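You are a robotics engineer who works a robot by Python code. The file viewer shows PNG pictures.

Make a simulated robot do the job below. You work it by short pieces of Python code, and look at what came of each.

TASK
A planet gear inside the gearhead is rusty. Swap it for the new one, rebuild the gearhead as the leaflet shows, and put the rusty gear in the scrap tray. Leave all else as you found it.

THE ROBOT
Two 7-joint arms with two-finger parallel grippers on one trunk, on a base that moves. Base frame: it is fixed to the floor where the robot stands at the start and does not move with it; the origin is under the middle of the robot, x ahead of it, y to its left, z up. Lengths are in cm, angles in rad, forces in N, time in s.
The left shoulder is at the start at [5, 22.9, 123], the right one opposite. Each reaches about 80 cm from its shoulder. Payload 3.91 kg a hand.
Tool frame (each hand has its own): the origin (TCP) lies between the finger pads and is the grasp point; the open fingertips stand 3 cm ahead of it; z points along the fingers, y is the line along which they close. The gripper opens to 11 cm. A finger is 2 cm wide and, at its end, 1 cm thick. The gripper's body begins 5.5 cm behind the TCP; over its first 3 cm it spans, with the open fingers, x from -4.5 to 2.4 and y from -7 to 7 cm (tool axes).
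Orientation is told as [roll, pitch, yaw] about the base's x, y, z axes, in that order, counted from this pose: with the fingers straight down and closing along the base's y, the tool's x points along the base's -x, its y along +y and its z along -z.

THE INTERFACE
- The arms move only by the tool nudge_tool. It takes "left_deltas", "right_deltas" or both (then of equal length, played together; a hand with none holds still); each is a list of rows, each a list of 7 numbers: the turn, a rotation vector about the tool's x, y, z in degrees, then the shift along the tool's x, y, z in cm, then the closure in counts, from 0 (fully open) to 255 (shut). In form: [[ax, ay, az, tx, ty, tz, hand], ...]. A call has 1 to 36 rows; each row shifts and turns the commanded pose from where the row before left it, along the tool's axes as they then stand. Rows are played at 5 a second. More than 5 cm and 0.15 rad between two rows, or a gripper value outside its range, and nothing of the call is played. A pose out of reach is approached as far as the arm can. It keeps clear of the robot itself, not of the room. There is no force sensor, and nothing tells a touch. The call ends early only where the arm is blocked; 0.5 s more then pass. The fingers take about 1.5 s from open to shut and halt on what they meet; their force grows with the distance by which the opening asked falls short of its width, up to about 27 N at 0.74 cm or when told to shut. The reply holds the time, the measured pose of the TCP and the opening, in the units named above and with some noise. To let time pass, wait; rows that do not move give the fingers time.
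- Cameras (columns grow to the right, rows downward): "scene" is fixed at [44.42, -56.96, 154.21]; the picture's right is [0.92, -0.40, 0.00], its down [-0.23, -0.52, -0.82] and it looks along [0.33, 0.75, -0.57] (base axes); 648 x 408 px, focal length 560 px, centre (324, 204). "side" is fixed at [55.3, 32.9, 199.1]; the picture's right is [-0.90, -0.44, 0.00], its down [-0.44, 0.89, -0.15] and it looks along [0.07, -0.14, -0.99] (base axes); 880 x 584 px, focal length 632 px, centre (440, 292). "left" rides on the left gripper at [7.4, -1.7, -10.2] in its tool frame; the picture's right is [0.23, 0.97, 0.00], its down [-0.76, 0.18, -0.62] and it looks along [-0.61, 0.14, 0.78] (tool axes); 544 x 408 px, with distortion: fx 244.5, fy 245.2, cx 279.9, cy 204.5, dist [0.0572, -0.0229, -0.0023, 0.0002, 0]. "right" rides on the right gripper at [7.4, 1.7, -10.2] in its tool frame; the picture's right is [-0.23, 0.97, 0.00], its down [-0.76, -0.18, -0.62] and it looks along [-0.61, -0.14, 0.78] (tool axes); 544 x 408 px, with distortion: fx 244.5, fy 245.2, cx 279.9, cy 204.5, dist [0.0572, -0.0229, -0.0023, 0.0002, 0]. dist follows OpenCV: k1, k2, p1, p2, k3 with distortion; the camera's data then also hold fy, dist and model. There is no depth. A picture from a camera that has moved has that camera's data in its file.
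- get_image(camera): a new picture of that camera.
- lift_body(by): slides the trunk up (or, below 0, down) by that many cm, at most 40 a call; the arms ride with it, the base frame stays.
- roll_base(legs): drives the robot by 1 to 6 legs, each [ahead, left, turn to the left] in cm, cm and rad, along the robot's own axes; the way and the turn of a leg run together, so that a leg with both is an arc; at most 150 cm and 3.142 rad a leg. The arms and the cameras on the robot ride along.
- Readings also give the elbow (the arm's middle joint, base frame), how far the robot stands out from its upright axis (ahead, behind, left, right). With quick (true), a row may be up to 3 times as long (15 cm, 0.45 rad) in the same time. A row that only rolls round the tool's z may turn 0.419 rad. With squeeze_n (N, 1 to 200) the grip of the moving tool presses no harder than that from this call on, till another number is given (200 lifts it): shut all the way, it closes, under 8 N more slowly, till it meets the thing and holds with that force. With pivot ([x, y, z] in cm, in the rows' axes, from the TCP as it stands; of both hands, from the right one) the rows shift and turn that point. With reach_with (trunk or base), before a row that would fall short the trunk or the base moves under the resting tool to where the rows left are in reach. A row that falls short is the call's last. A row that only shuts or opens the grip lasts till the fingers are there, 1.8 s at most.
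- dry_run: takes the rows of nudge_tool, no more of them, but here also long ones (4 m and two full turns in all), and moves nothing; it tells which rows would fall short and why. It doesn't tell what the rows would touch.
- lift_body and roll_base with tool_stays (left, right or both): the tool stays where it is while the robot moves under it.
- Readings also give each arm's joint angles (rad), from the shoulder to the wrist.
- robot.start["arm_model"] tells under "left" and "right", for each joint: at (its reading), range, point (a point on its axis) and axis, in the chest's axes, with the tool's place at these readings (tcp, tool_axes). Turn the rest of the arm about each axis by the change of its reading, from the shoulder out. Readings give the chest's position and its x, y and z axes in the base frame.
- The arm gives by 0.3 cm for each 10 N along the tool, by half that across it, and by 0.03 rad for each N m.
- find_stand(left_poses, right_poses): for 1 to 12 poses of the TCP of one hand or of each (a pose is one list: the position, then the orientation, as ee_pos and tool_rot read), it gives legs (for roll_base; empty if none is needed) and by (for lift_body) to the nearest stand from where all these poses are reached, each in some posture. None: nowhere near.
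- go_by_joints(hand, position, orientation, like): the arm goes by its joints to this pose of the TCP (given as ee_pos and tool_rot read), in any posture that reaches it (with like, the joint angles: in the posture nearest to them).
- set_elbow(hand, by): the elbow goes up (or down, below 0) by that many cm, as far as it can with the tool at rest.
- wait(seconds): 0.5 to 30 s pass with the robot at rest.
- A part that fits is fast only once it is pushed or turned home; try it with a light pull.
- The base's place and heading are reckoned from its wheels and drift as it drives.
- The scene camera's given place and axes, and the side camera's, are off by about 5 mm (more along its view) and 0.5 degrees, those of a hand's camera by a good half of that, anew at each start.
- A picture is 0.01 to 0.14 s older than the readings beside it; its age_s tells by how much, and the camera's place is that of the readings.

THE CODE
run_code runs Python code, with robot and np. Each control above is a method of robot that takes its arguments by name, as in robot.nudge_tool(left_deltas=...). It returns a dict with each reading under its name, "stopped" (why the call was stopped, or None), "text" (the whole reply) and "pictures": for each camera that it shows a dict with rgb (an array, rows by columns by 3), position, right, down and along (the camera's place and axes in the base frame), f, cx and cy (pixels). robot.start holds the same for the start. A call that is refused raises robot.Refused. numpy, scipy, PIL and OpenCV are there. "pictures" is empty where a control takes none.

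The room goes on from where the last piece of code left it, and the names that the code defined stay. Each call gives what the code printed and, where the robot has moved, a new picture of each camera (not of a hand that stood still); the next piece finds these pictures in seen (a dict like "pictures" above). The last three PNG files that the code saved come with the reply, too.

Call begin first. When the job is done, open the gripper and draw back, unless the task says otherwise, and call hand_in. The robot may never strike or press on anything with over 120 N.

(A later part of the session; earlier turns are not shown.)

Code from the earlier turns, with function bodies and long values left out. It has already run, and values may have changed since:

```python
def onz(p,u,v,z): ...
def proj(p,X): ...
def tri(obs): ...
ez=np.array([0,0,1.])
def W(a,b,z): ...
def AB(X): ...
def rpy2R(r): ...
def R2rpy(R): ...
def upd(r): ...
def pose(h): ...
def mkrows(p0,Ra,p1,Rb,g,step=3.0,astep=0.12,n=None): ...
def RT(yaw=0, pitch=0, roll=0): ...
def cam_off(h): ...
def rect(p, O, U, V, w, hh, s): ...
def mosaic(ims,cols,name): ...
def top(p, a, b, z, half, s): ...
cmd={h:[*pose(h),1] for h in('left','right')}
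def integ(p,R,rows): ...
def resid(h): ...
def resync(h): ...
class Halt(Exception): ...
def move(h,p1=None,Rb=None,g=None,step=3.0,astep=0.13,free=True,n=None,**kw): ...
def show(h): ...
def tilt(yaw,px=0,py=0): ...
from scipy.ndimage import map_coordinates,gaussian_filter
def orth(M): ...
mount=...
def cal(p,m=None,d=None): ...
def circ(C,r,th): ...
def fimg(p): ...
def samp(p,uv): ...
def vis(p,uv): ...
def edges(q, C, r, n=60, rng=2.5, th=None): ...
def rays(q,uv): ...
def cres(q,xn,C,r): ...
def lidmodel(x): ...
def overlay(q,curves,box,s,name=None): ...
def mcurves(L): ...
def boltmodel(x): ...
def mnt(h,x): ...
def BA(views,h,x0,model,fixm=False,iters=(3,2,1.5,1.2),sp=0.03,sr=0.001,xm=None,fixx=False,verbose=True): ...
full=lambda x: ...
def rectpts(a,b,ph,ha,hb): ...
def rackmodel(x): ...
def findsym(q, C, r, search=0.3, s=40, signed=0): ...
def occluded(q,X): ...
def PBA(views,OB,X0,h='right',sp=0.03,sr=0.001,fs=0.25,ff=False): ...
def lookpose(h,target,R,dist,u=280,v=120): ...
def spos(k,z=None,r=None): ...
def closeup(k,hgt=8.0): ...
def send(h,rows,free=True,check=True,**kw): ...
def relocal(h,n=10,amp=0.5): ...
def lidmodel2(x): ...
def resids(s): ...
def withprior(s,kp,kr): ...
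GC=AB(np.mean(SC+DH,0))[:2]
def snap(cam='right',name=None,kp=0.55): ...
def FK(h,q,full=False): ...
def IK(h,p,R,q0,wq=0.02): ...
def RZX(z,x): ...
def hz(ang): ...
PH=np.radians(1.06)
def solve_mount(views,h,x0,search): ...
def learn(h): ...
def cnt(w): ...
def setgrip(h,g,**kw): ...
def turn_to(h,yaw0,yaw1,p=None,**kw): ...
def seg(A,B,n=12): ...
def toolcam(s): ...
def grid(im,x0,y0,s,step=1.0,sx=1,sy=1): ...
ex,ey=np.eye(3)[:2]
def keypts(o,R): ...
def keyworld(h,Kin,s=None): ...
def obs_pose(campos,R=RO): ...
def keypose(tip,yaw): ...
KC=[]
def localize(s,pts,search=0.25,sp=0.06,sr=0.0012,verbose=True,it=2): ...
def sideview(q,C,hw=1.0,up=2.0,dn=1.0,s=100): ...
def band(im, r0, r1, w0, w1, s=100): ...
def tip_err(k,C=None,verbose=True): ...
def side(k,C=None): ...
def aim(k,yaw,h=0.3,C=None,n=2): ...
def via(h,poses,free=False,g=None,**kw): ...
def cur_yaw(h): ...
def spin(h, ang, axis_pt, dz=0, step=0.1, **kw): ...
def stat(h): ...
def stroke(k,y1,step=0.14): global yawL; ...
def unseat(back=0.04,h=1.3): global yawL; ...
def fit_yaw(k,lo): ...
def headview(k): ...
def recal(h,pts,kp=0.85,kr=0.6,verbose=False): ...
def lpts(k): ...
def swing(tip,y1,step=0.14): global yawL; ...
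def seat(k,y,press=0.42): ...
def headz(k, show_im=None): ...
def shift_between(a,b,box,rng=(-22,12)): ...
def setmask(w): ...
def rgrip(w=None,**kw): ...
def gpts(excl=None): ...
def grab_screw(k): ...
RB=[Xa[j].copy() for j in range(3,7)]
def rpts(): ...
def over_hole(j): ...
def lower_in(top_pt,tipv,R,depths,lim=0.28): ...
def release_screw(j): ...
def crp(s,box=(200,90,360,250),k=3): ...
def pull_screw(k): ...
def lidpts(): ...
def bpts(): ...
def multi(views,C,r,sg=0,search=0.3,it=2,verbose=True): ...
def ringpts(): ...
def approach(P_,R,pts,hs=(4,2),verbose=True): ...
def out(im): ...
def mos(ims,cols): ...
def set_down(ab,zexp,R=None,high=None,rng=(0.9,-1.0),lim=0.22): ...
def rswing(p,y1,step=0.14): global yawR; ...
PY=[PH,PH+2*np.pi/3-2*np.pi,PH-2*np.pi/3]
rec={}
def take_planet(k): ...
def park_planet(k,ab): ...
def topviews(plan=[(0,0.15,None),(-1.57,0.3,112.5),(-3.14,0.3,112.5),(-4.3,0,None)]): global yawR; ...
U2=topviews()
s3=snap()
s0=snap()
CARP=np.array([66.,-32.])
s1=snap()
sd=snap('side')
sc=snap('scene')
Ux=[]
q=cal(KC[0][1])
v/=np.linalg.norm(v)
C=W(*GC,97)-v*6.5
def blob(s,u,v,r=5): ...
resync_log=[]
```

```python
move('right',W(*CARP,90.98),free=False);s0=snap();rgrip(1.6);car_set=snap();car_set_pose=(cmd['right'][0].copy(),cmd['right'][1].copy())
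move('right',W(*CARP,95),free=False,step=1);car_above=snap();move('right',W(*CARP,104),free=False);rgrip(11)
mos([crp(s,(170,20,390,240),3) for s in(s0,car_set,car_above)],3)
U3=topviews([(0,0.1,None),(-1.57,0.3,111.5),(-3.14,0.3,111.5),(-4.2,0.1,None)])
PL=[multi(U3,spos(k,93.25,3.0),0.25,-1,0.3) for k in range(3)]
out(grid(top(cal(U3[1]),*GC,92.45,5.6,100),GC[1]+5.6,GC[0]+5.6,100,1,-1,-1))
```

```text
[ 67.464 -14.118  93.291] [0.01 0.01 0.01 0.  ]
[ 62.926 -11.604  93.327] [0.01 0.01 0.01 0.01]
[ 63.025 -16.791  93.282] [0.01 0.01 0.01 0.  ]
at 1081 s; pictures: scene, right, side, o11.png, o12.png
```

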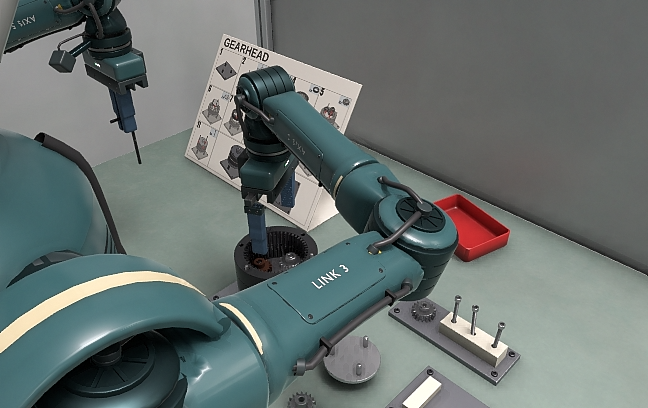

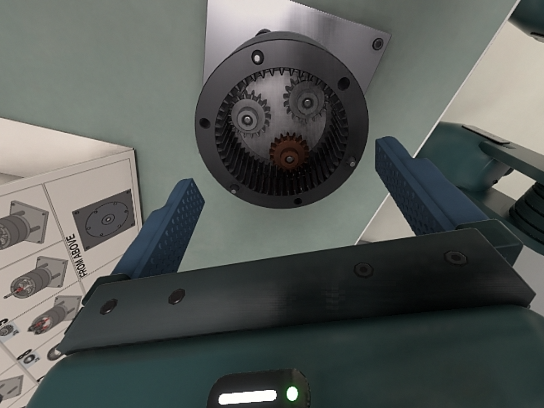

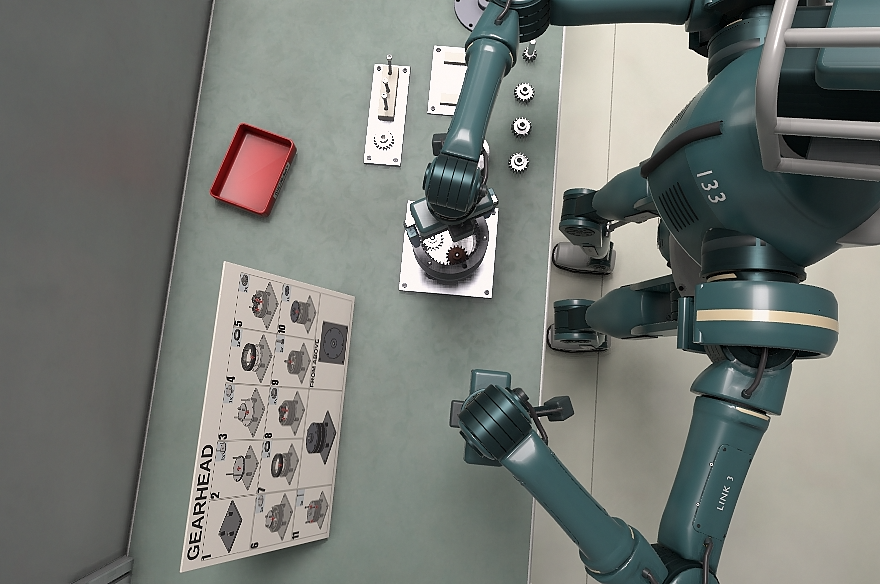

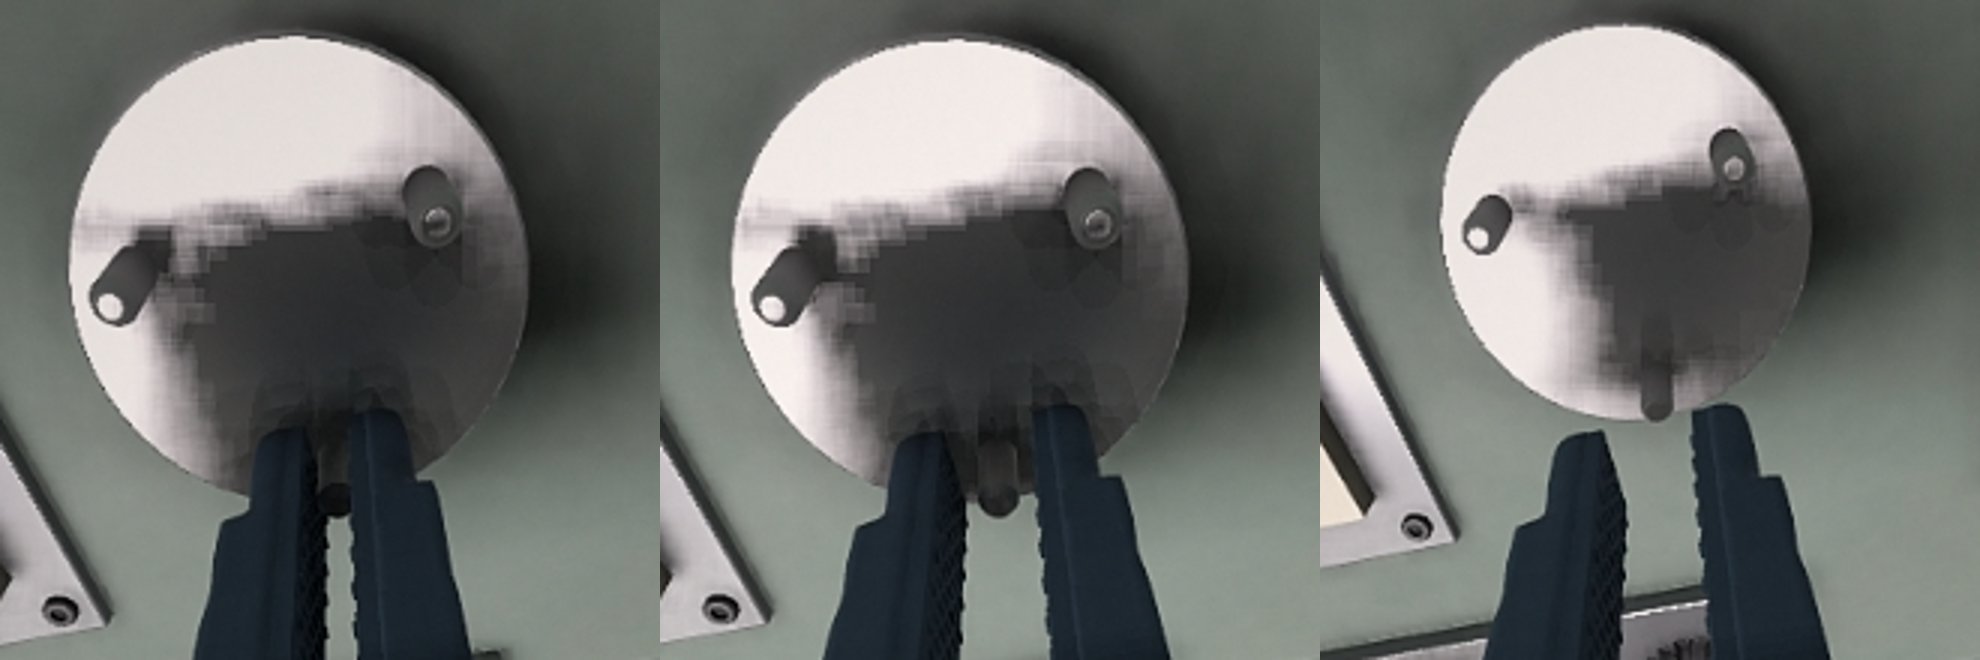

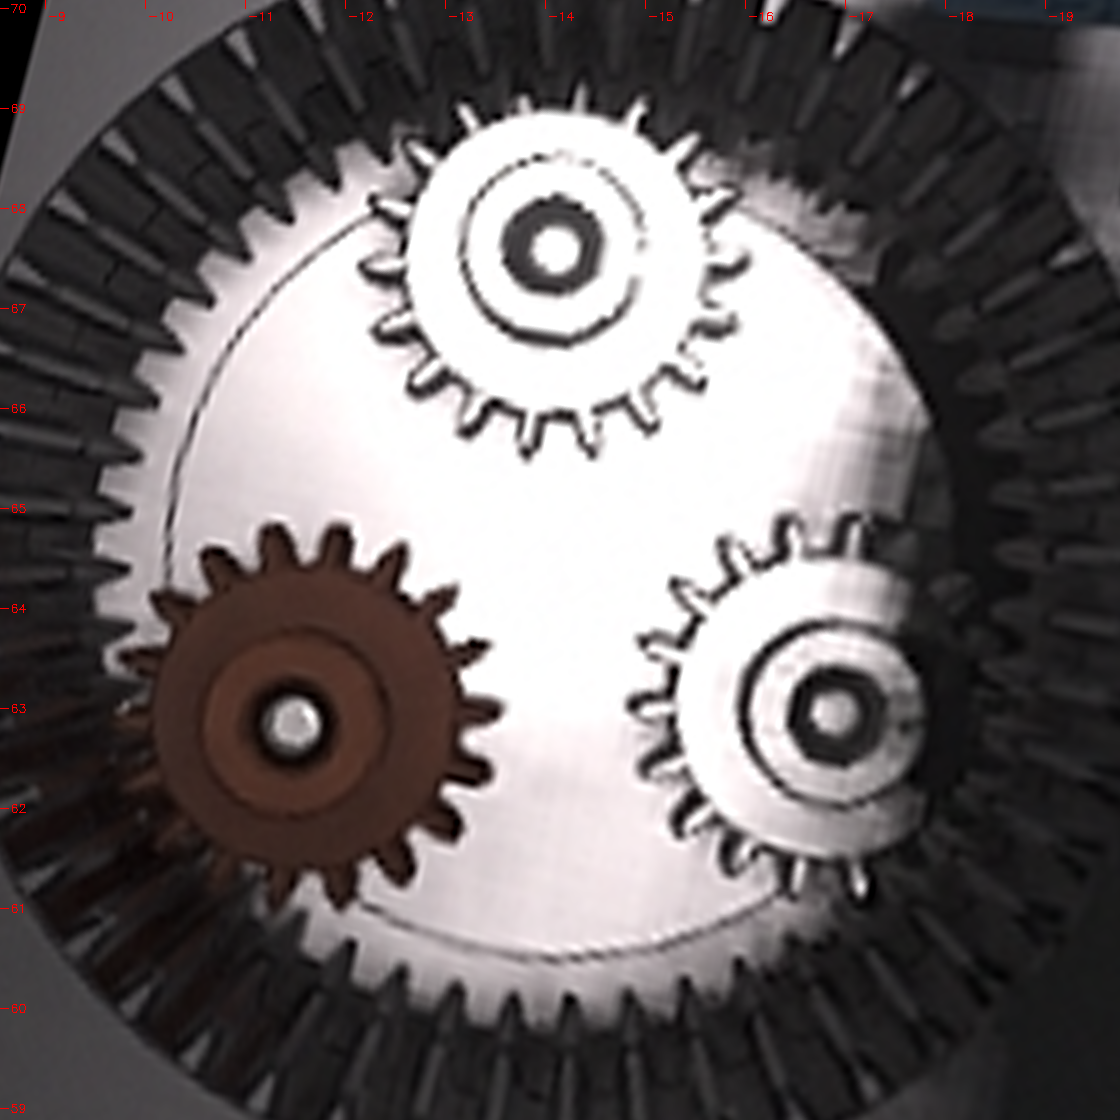

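```python
HUBL=np.array([-0.55,0,2.2]);R=RT(PY[1]);hub=np.r_[PL[1][:2],93.42];tp=hub-R@HUBL
rswing(tp+ez*8,PY[1]);print(rgrip(2.35))
move('right',tp+ez*5.5,R,free=False);recal('right',ringpts(),verbose=True)
for h in(4,2.5,1.3):
    move('right',tp+ez*h,R,free=False,step=1);stat('right');recal('right',ringpts(),kp=0.4,verbose=True)
move('right',tp,R,free=False,step=0.7);stat('right');s0=snap();print(rgrip());s1=snap();g=localize(s1,ringpts());print(g[1].T@(hub-g[0]))
move('right',cmd['right'][0]+ez*0.8,free=False,n=3);stat('right');s2=snap()
rec['rusty']=dict(before=s0,grab=s1,pose=g)
mos([crp(s,(170,60,390,250),3) for s in(s0,s1,s2)],3)
```

```text
2.37
loc [-0.003  0.033 -0.047] [-0.114 -0.077 -0.296] [0.1 0.2 0.3 0.2 0.1]
yaw 2.113 res [ 0.051 -0.037 -0.02 ] mrad [-1.   1.7  0.1] w 2.37 q7 2.468
loc [-0.04  -0.042 -0.014] [-0.23  -0.322 -0.023] [0.3 0.3 0.2 0.2 0.3]
yaw 2.113 res [-0.104 -0.019  0.02 ] mrad [ 0.  -0.   0.1] w 2.37 q7 2.464
loc [ 0.023  0.037 -0.005] [-0.18  -0.384 -0.425] [0.1 0.2 0.3 0.1 0.1]
yaw 2.113 res [-0.046 -0.009  0.13 ] mrad [-1.   1.7  0.1] w 2.37 q7 2.457
loc [-0.022 -0.029 -0.021] [-0.243 -0.518 -0.439] [0.1 0.2 0.5 0.1 0.2]
yaw 2.113 res [-0.035 -0.035  0.01 ] mrad [-1.   1.7  0.1] w 2.37 q7 2.45
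1.59
loc [ 0.021 -0.02   0.025] [-0.187 -0.254 -0.262] [0.1 0.4 0.2 0.8]
[-0.587 -0.009  2.231]
yaw 2.113 res [-0.05  -0.072  0.11 ] mrad [-1.   1.7  0.1] w 1.59 q7 2.454
at 1088 s; pictures: scene, right, side, o13.png
```

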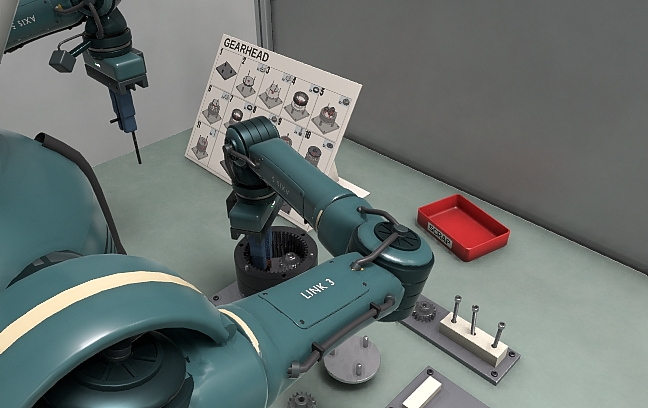

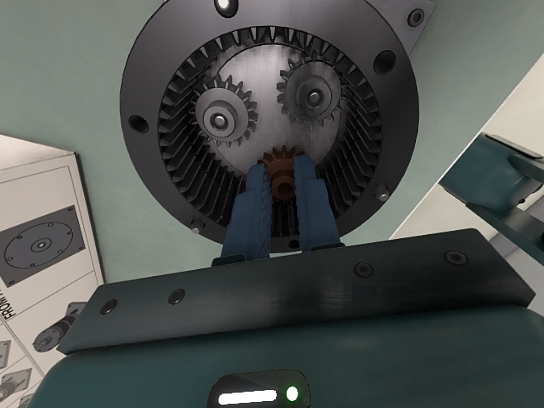

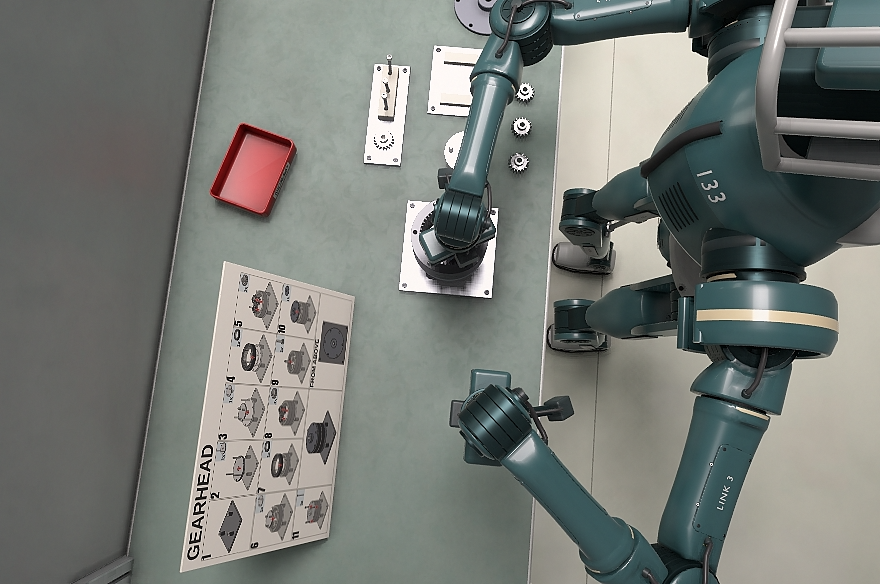

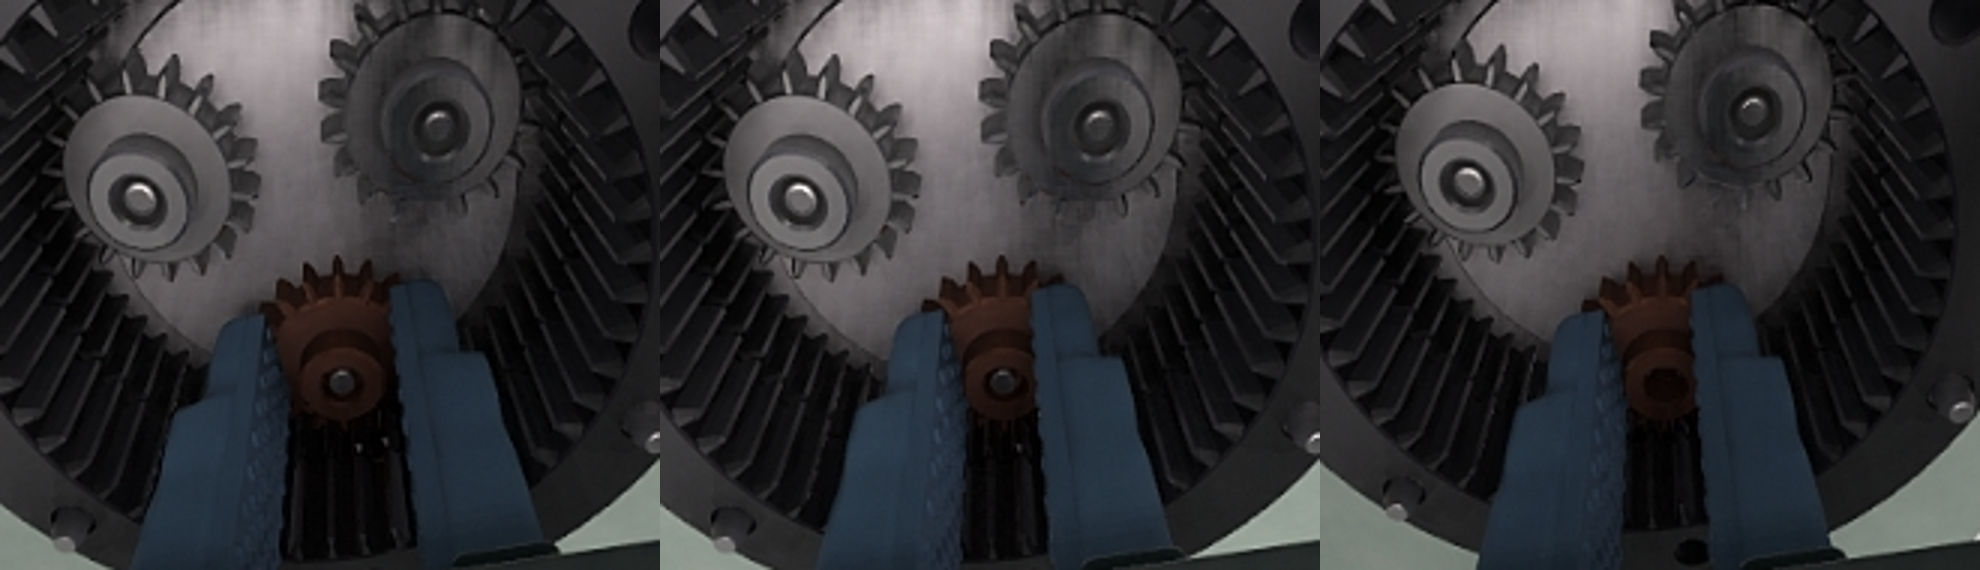

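```python
move('right',tp+ez*2.3,free=False,step=0.6);stat('right')
move('right',tp+ez*2.6+R[:,0]*0.7,free=False);move('right',tp+ez*8+R[:,0]*0.7,free=False,step=1.2);rec['rusty']['held']=snap()
RUSTP=np.array([75.,-58.])
rswing(W(68,-34,104),-2.5);rswing(W(*RUSTP,102),0.0)
a=park_planet('rusty',RUSTP)
move('right',W(*RUSTP,103),free=False);move('right',W(78.5,-33.5,103),free=False);rgrip(7)
N1=[]
RBp=[(x,0.47,0) for x in RB]
for yaw,py,off in[(0,0.0,(0,0,97)),(-1.57,0.3,None),(-2.6,0,(0,0,98))]:
    Rn=tilt(yaw,0,py);tpn=W(78.8+off[0],-33.3+off[1],off[2]) if off else W(78.8,-33.3,110)-Rn@mount['right'][0]
    move('right',tpn+ez*3,Rn,free=False,astep=0.14);move('right',tpn,Rn,free=False);s=snap(kp=0.8);localize(s,RBp);N1.append(s);yawR=yaw
    move('right',tpn+ez*3,Rn,free=False)
mos([crp(s,(200,80,360,240),3) for s in a]+[grid(top(cal(s),78.8,-33.3,87.1,3,80),-30.3,81.8,80,1,-1,-1) for s in N1],3)
```

```text
yaw 2.113 res [-0.07  -0.043  0.09 ] mrad [ 0.  -0.   0.1] w 1.59 q7 2.461
[(np.float64(89.7), np.float64(-0.08)), (np.float64(89.5), np.float64(-0.01)), (np.float64(89.3), np.float64(0.17))] contact 89.53
loc [-0.     0.076  0.036] [ 0.313  0.268 -0.63 ] [0.3 0.3 0.2 0.9]
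loc [0.019 0.006 0.014] [ 0.121 -0.102  0.192] [0.4 0.3]
loc [-0.016 -0.043  0.026] [-0.488 -0.211 -0.328] [0.5 0.2 0.2]
at 1118 s; pictures: scene, right, side, o14.png
```

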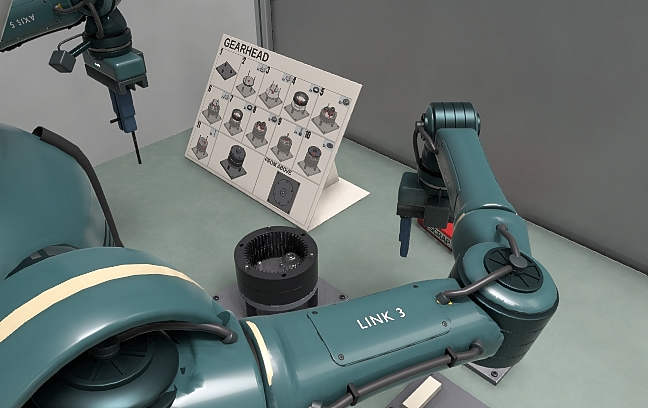

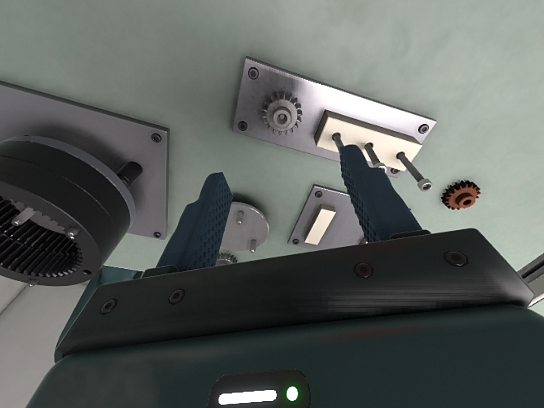

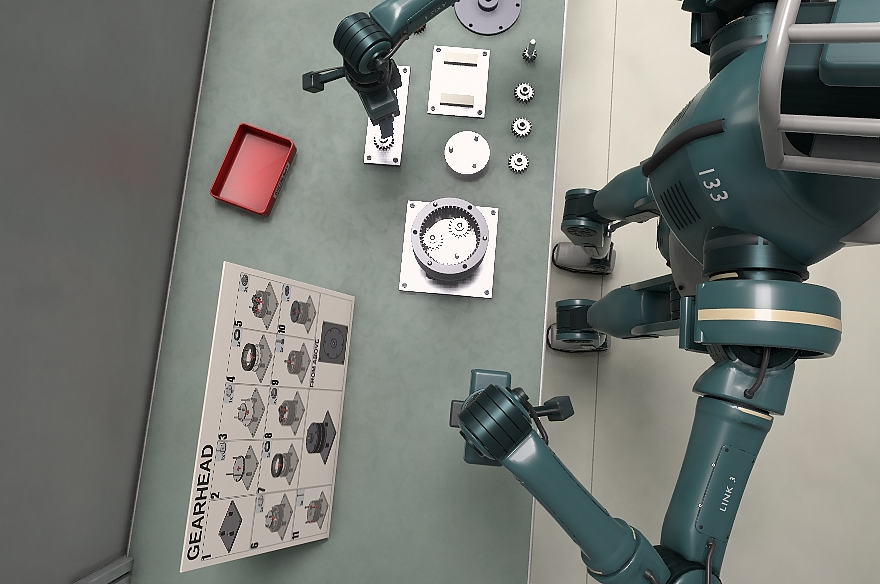

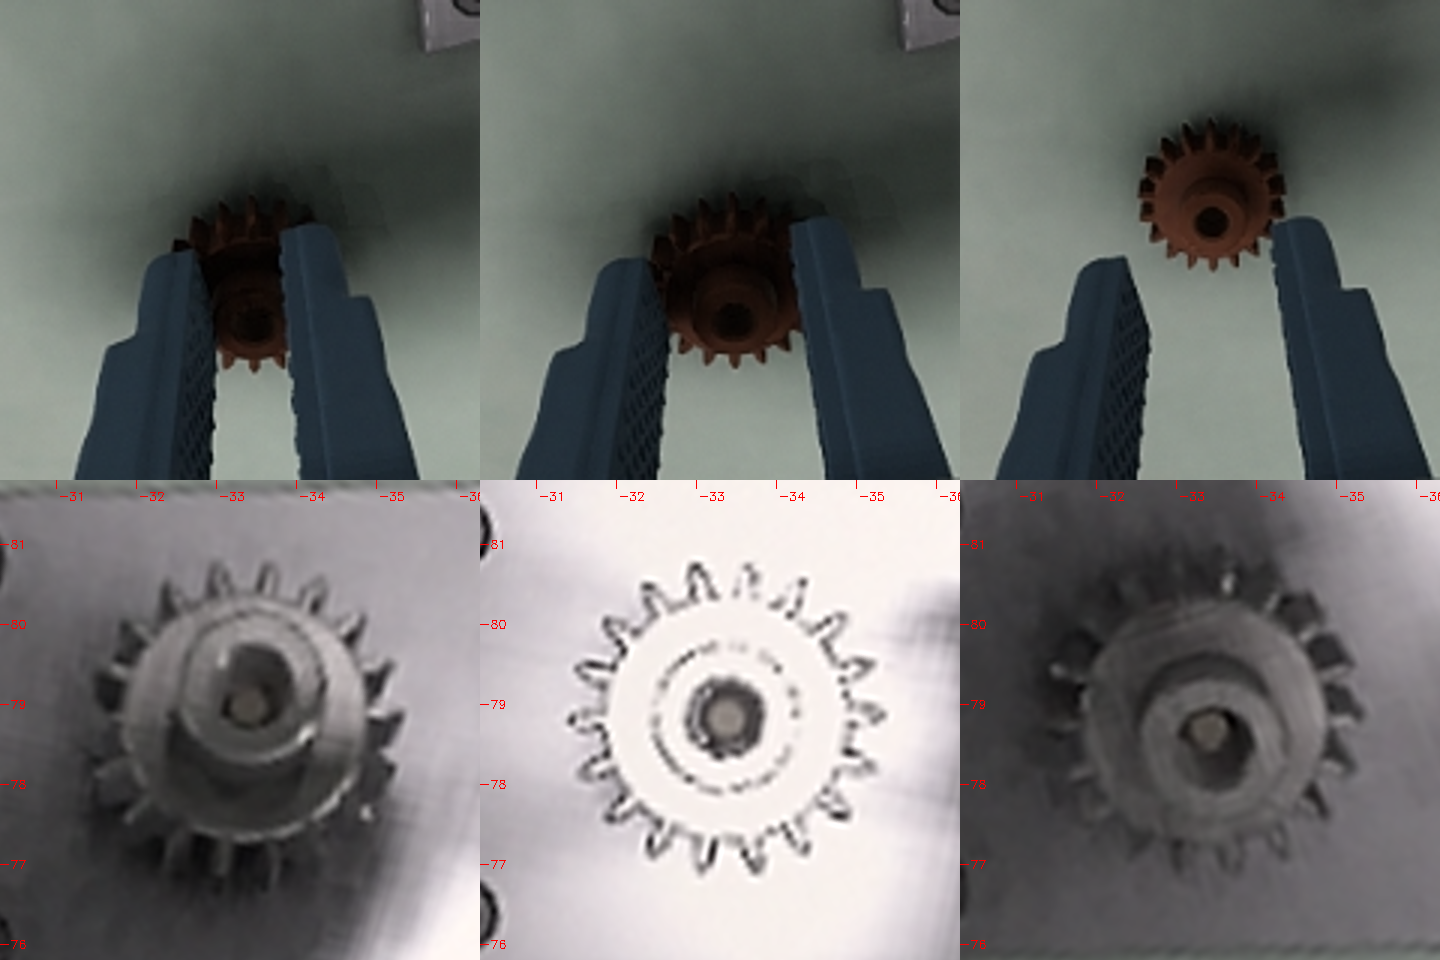

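```python
def toothphase(q,C,N,r0,r1,sector=None,mode='grad'):
    # direction (bench angle) of the teeth, from the N-th harmonic round the centre
    th=np.linspace(0,2*np.pi,720,endpoint=False);prof=0
    for r in np.linspace(r0,r1,5):
        prof=prof+np.log(samp(q,proj(q,circ(C,r,th))).mean(1))
    w=np.ones_like(th) if sector is None else np.clip(np.cos(np.clip(np.angle(np.exp(1j*(th-sector[0])))/sector[1],-1,1)*np.pi/2),0,1)
    prof=prof-gaussian_filter(prof,720/N/1.5,mode='wrap');z=(w*prof*np.exp(1j*N*th)).sum()/w.sum()
    return np.degrees(np.angle(z))/N,abs(z)
NG=multi(N1,W(78.8,-33.37,87.1),1.5,0,0.2);NH=multi(N1,W(78.8,-33.37,88.05),0.87,0,0.2)
print('new, dark at',toothphase(cal(N1[1]),W(*AB(NG)[:2],86.9),18,1.75,1.95))
q=cal(U3[1])
for k in range(3): print(k,np.degrees(PH+k*2*np.pi/3)%20,toothphase(q,np.r_[PL[k][:2],92.3],18,1.75,1.95,(PH+k*2*np.pi/3+np.pi,1.6)))
print('ring bright at',toothphase(cal(U2[1]),W(*GC,96.3),48,4.8,4.95),np.degrees(PH))
```

```text
[ 78.809 -33.362  87.027] [0.02 0.02 0.03]
[ 78.812 -33.333  87.989] [0.06 0.05 0.02]
new, dark at (np.float64(0.9377487482761507), np.float64(0.21856020847387886))
0 1.06 (np.float64(1.0460505093470003), np.float64(0.39310658957869254))
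1 1.0600000000000023 (np.float64(0.9087203520652261), np.float64(0.8860221541081833))
2 1.0599999999999739 (np.float64(0.4019142465894378), np.float64(0.38030768594339787))
ring bright at (np.float64(1.0283504467158668), np.float64(0.25563706185147844)) 1.06
at 1118 s; pictures: none, as the robot has not moved
```

```python
yn=PH-np.radians(80);R=RT(yn);hubN=W(78.81,-33.36,88.04);tp=hubN-R@HUBL
move('right',tp+ez*9,R,free=False,astep=0.14);yawR=yn;rgrip(2.6)
approach(tp,R,RBp,hs=(5,3,1.5));s0=snap();print(rgrip());stat('right');s1=snap();g=localize(s1,RBp);print(g[1].T@(hubN-g[0]))
move('right',tp+ez*1.0,free=False,n=3);move('right',tp+ez*5,free=False,step=1);s2=snap();new_held=s2
def tooltop(s,z,cx=-0.5,half=2.4,sc=100): return rect(toolcam(s),np.array([cx+half,-half,z]),ey,-ex,2*half,2*half,sc)
def ttg(s,z,cx=-0.5,half=2.4,sc=100): return grid(tooltop(s,z,cx,half,sc),-half,cx+half,sc,0.5,1,-1)
mos([ttg(s,z) for z in(2.25,3.2) for s in(s0,s2,rec['rusty']['grab'],rec['rusty']['held'])],4)
```

```text
loc [-0.013  0.021  0.025] [0.065 0.124 0.167] [1.2 0.2]
loc [-0.012  0.005  0.032] [0.02  0.088 0.145] [1.3 0.2]
loc [0.015 0.01  0.042] [0.064 0.035 0.118] [0.7 1.7]
1.69
yaw -1.378 res [-0.033 -0.039 -0.06 ] mrad [ 3.3 -1.4  0.8] w 1.69 q7 -0.993
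loc [-0.034  0.066  0.032] [0.093 0.16  0.192] [1.7 0.2]
[-0.592  0.047  2.182]
at 1126 s; pictures: scene, right, side, o15.png
```

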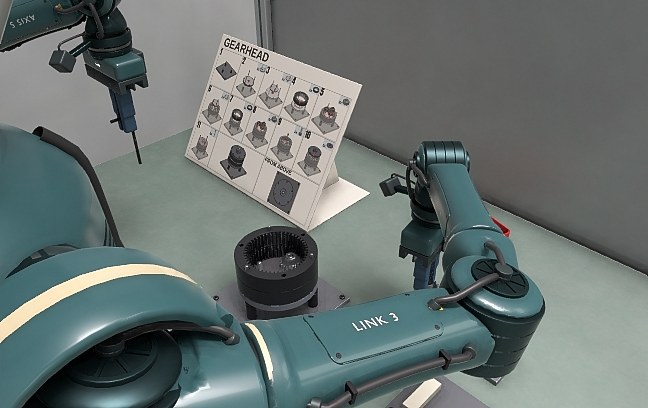

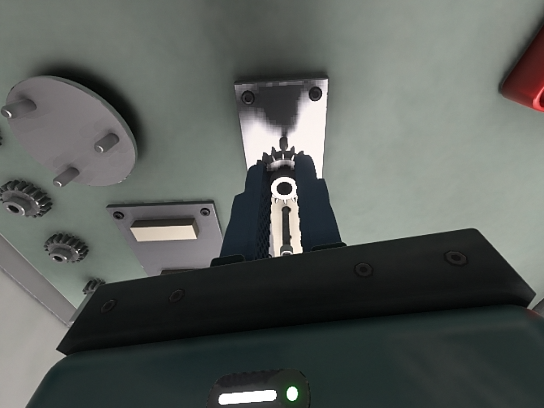

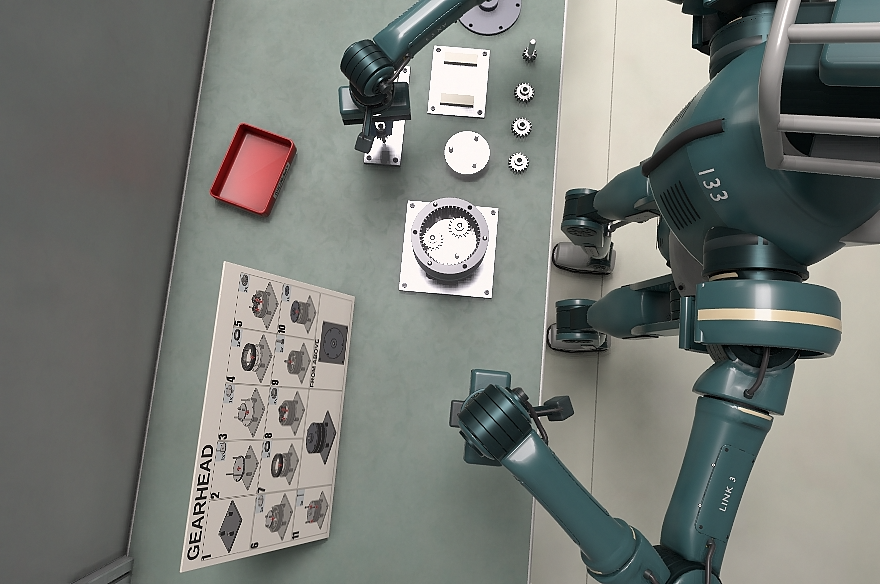

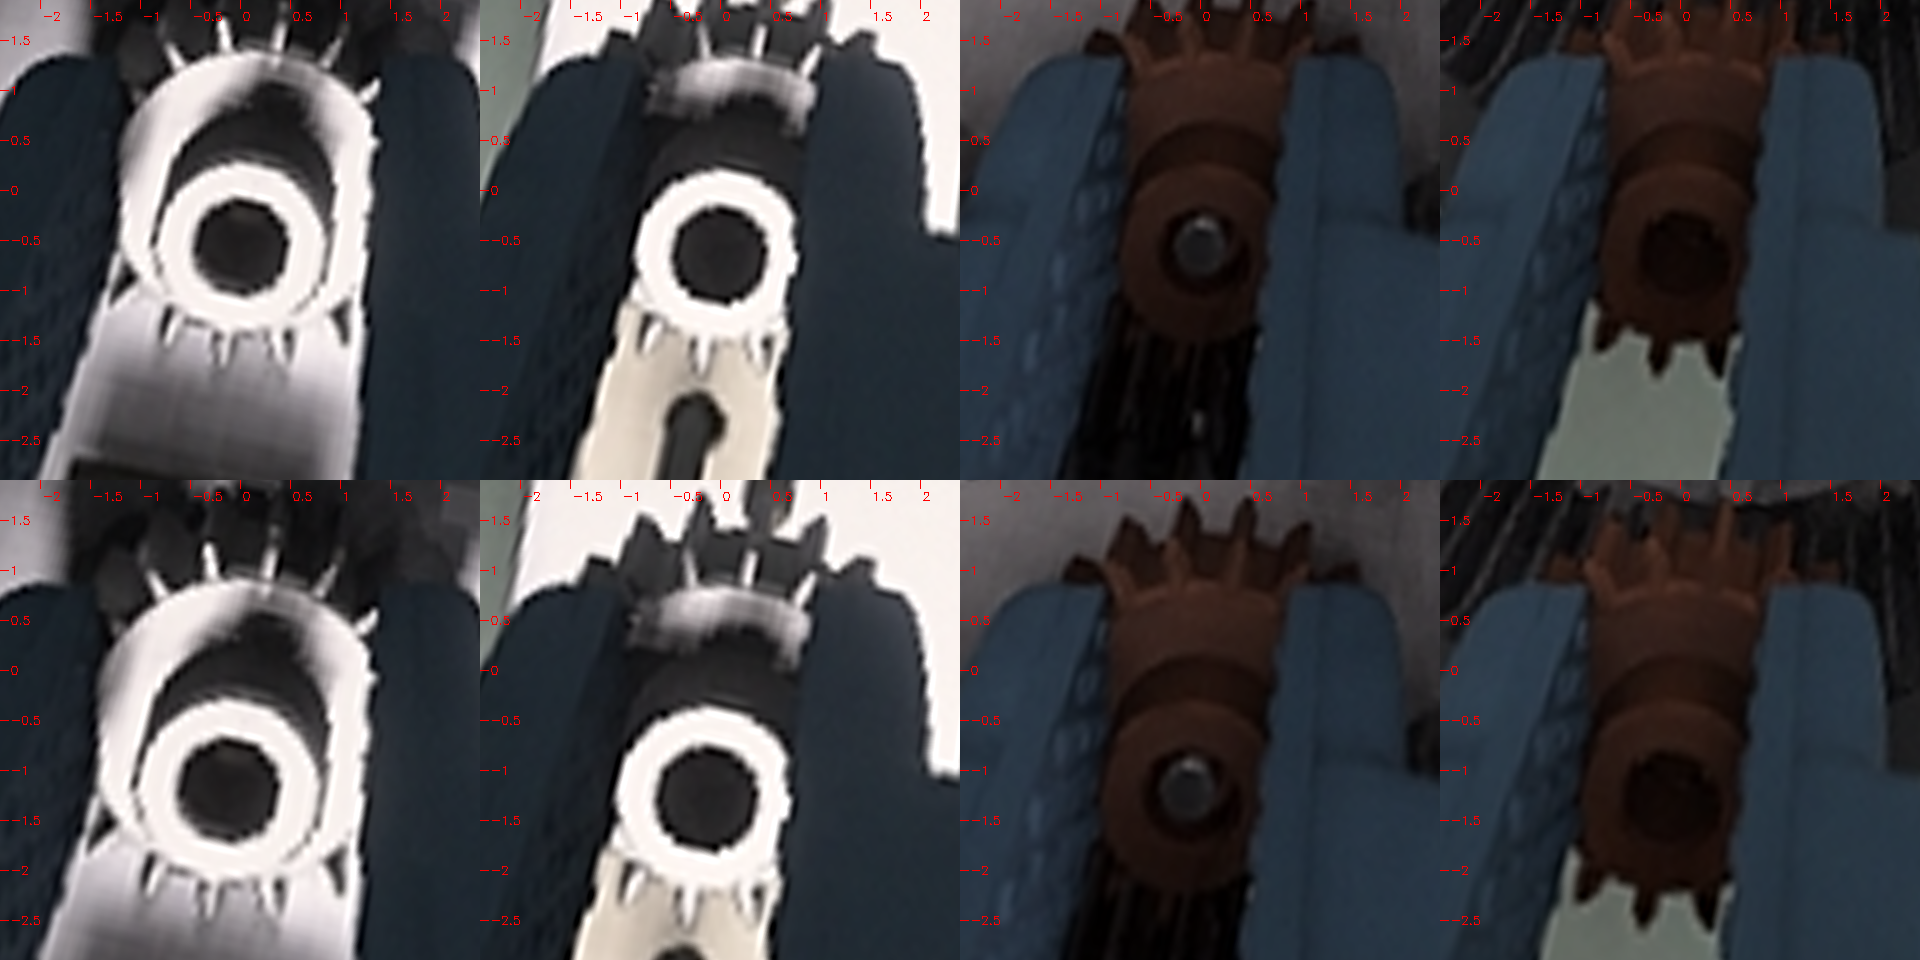

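```python
HV_=np.array([-0.61,0,2.2]);R=RT(PY[1])
move('right',cmd['right'][0]+ez*8,free=False);rswing(W(68,-22,105),-3.0)
hub=np.r_[PL[1][:2],93.42];tp=hub-R@HV_;rswing(tp+ez*8+R[:,0]*0.7,PY[1])
def pinchk(s,pins):
    for P_ in pins:
        f=findsym(cal(s),P_,0.25,0.3,signed=-1)
        print('  pin',None if f is None else np.round(AB(f[0]-P_),2),end='')
    print()
p,Rm,s=recal('right',ringpts(),verbose=True);pinchk(s,PL);sA=s
move('right',tp+ez*5.5+R[:,0]*0.7,R,free=False);p,Rm,s=recal('right',ringpts(),kp=0.6,verbose=True);pinchk(s,[PL[0],PL[2]])
move('right',tp+ez*2.9+R[:,0]*0.7,R,free=False,step=1);stat('right');p,Rm,s=recal('right',ringpts(),kp=0.5,verbose=True)
move('right',tp+ez*2.4,R,free=False,n=3);stat('right');s=snap();p,Rm=localize(s,ringpts());print('hub off',AB(p+Rm@HV_-hub))
mos([crp(x,(150,20,410,250),3) for x in(sA,s)],2)
```

```text
loc [ 0.018  0.032 -0.014] [ 0.096 -0.139  0.933] [0.2 0.1 0.2 0.3 0.3]
  pin [0. 0. 0.]  pin [-0.3  -0.03  0.  ]  pin [ 0.01 -0.01  0.  ]
loc [ 0.021 -0.004 -0.021] [-0.137 -0.144  0.338] [0.2 0.  0.2 0.2 0.2]
  pin [-0.01  0.01  0.  ]  pin [ 0.01 -0.    0.  ]
yaw 2.113 res [ 0.1   -0.011  0.07 ] mrad [ 2.4 -2.1  3.1] w 1.69 q7 2.454
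loc [-0.051 -0.053 -0.035] [-0.409 -0.136  0.19 ] [0.1 0.3 0.2 0.3 0.2]
yaw 2.113 res [-0.021 -0.034  0.07 ] mrad [-0.3 -1.4  3.1] w 1.69 q7 2.461
loc [ 0.047  0.026 -0.006] [ 0.064 -0.286 -0.078] [0.2 0.2 0.1 0.2]
hub off [0.024 0.016 2.388]
at 1135 s; pictures: scene, right, side, o16.png
```

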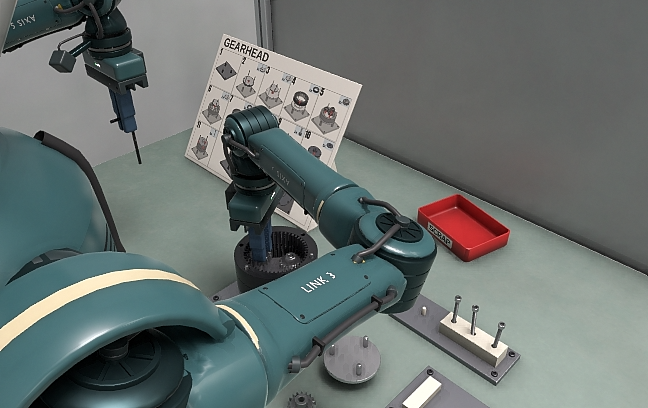

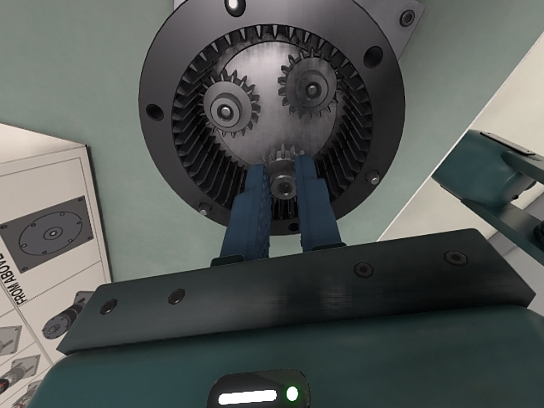

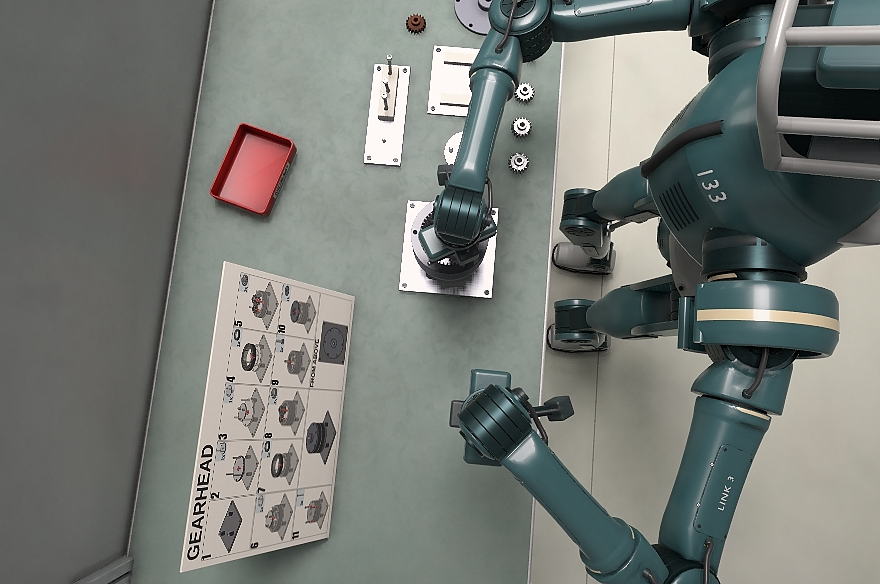

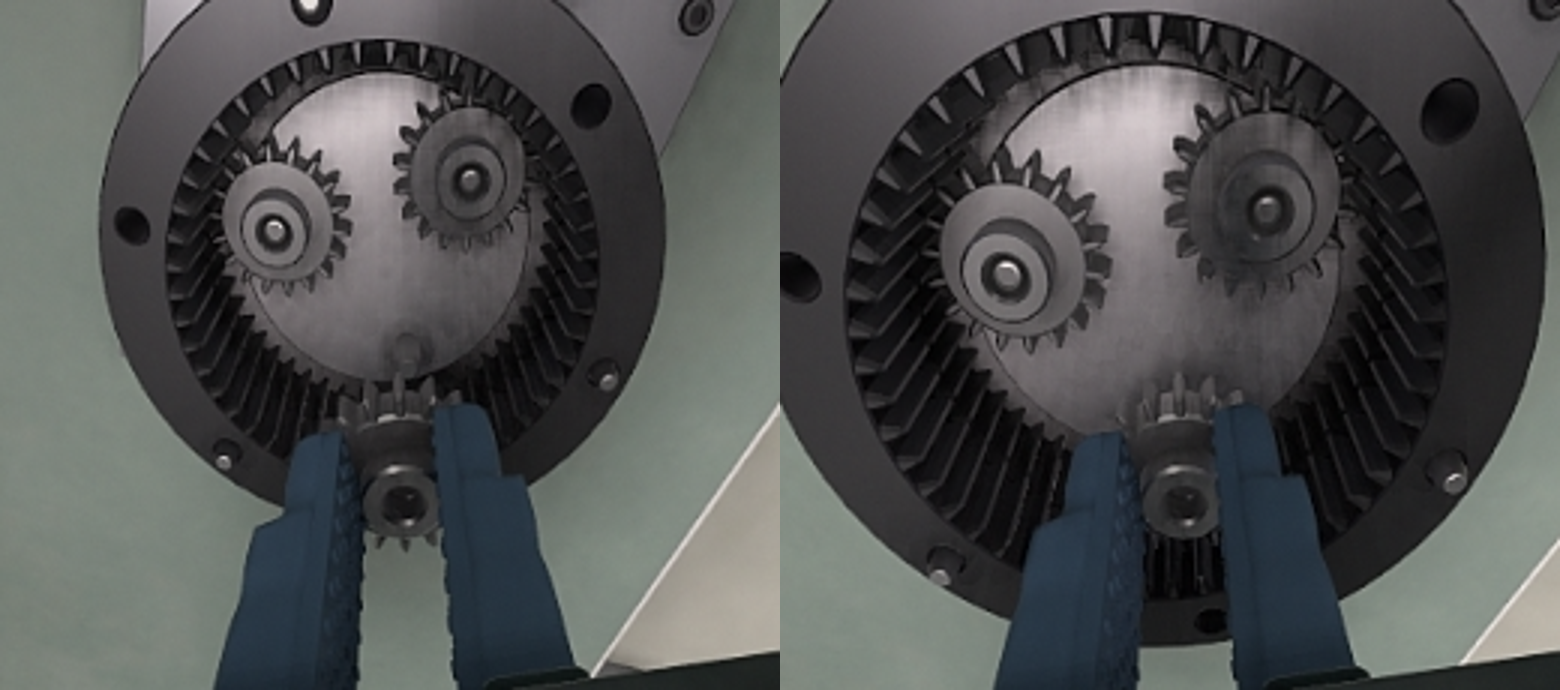

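```python
def sink(tp,R,hs,lim=0.3):
    for h in hs:
        move('right',tp+ez*h,R,free=False,step=0.4);s=snap();a,b=resids(dict(s,tp=s['cp'],tR=s['cR']));m=(a+b)/2
        print('h',h,AB(m[:3]),np.round(AB(m[3:])*1000,1))
        if m[2]>lim: return h,s
    return None,s
h,s0=sink(tp,R,[1.9,1.5,1.0,0.5,0.1,-0.15])
if h is not None and h>0: raise Halt('held up')
move('right',tp,R,free=False);rgrip(2.35);s1=snap()
move('right',tp+ez*2,free=False,step=0.7);s2=snap();move('right',tp+ez*7,free=False,step=1.2)
mos([crp(x,(170,60,390,250),3) for x in(s0,s1,rec['rusty']['before'],s2)],2)
```

```text
h 1.9 [-0.064  0.037  0.029] [-0.2 -3.1  2.5]
h 1.5 [-0.053 -0.007  0.134] [ 2.6 -1.   3.2]
h 1.0 [-0.109  0.097  0.09 ] [ 1.1 -1.4  3.5]
h 0.5 [-0.112 -0.021 -0.118] [ 0.1 -1.1  3.3]
h 0.1 [-0.033  0.065 -0.028] [ 0.7 -1.2  3.5]
h -0.15 [-0.067 -0.053  0.148] [1.8 0.5 3.1]
at 1142 s; pictures: scene, right, side, o17.png
```

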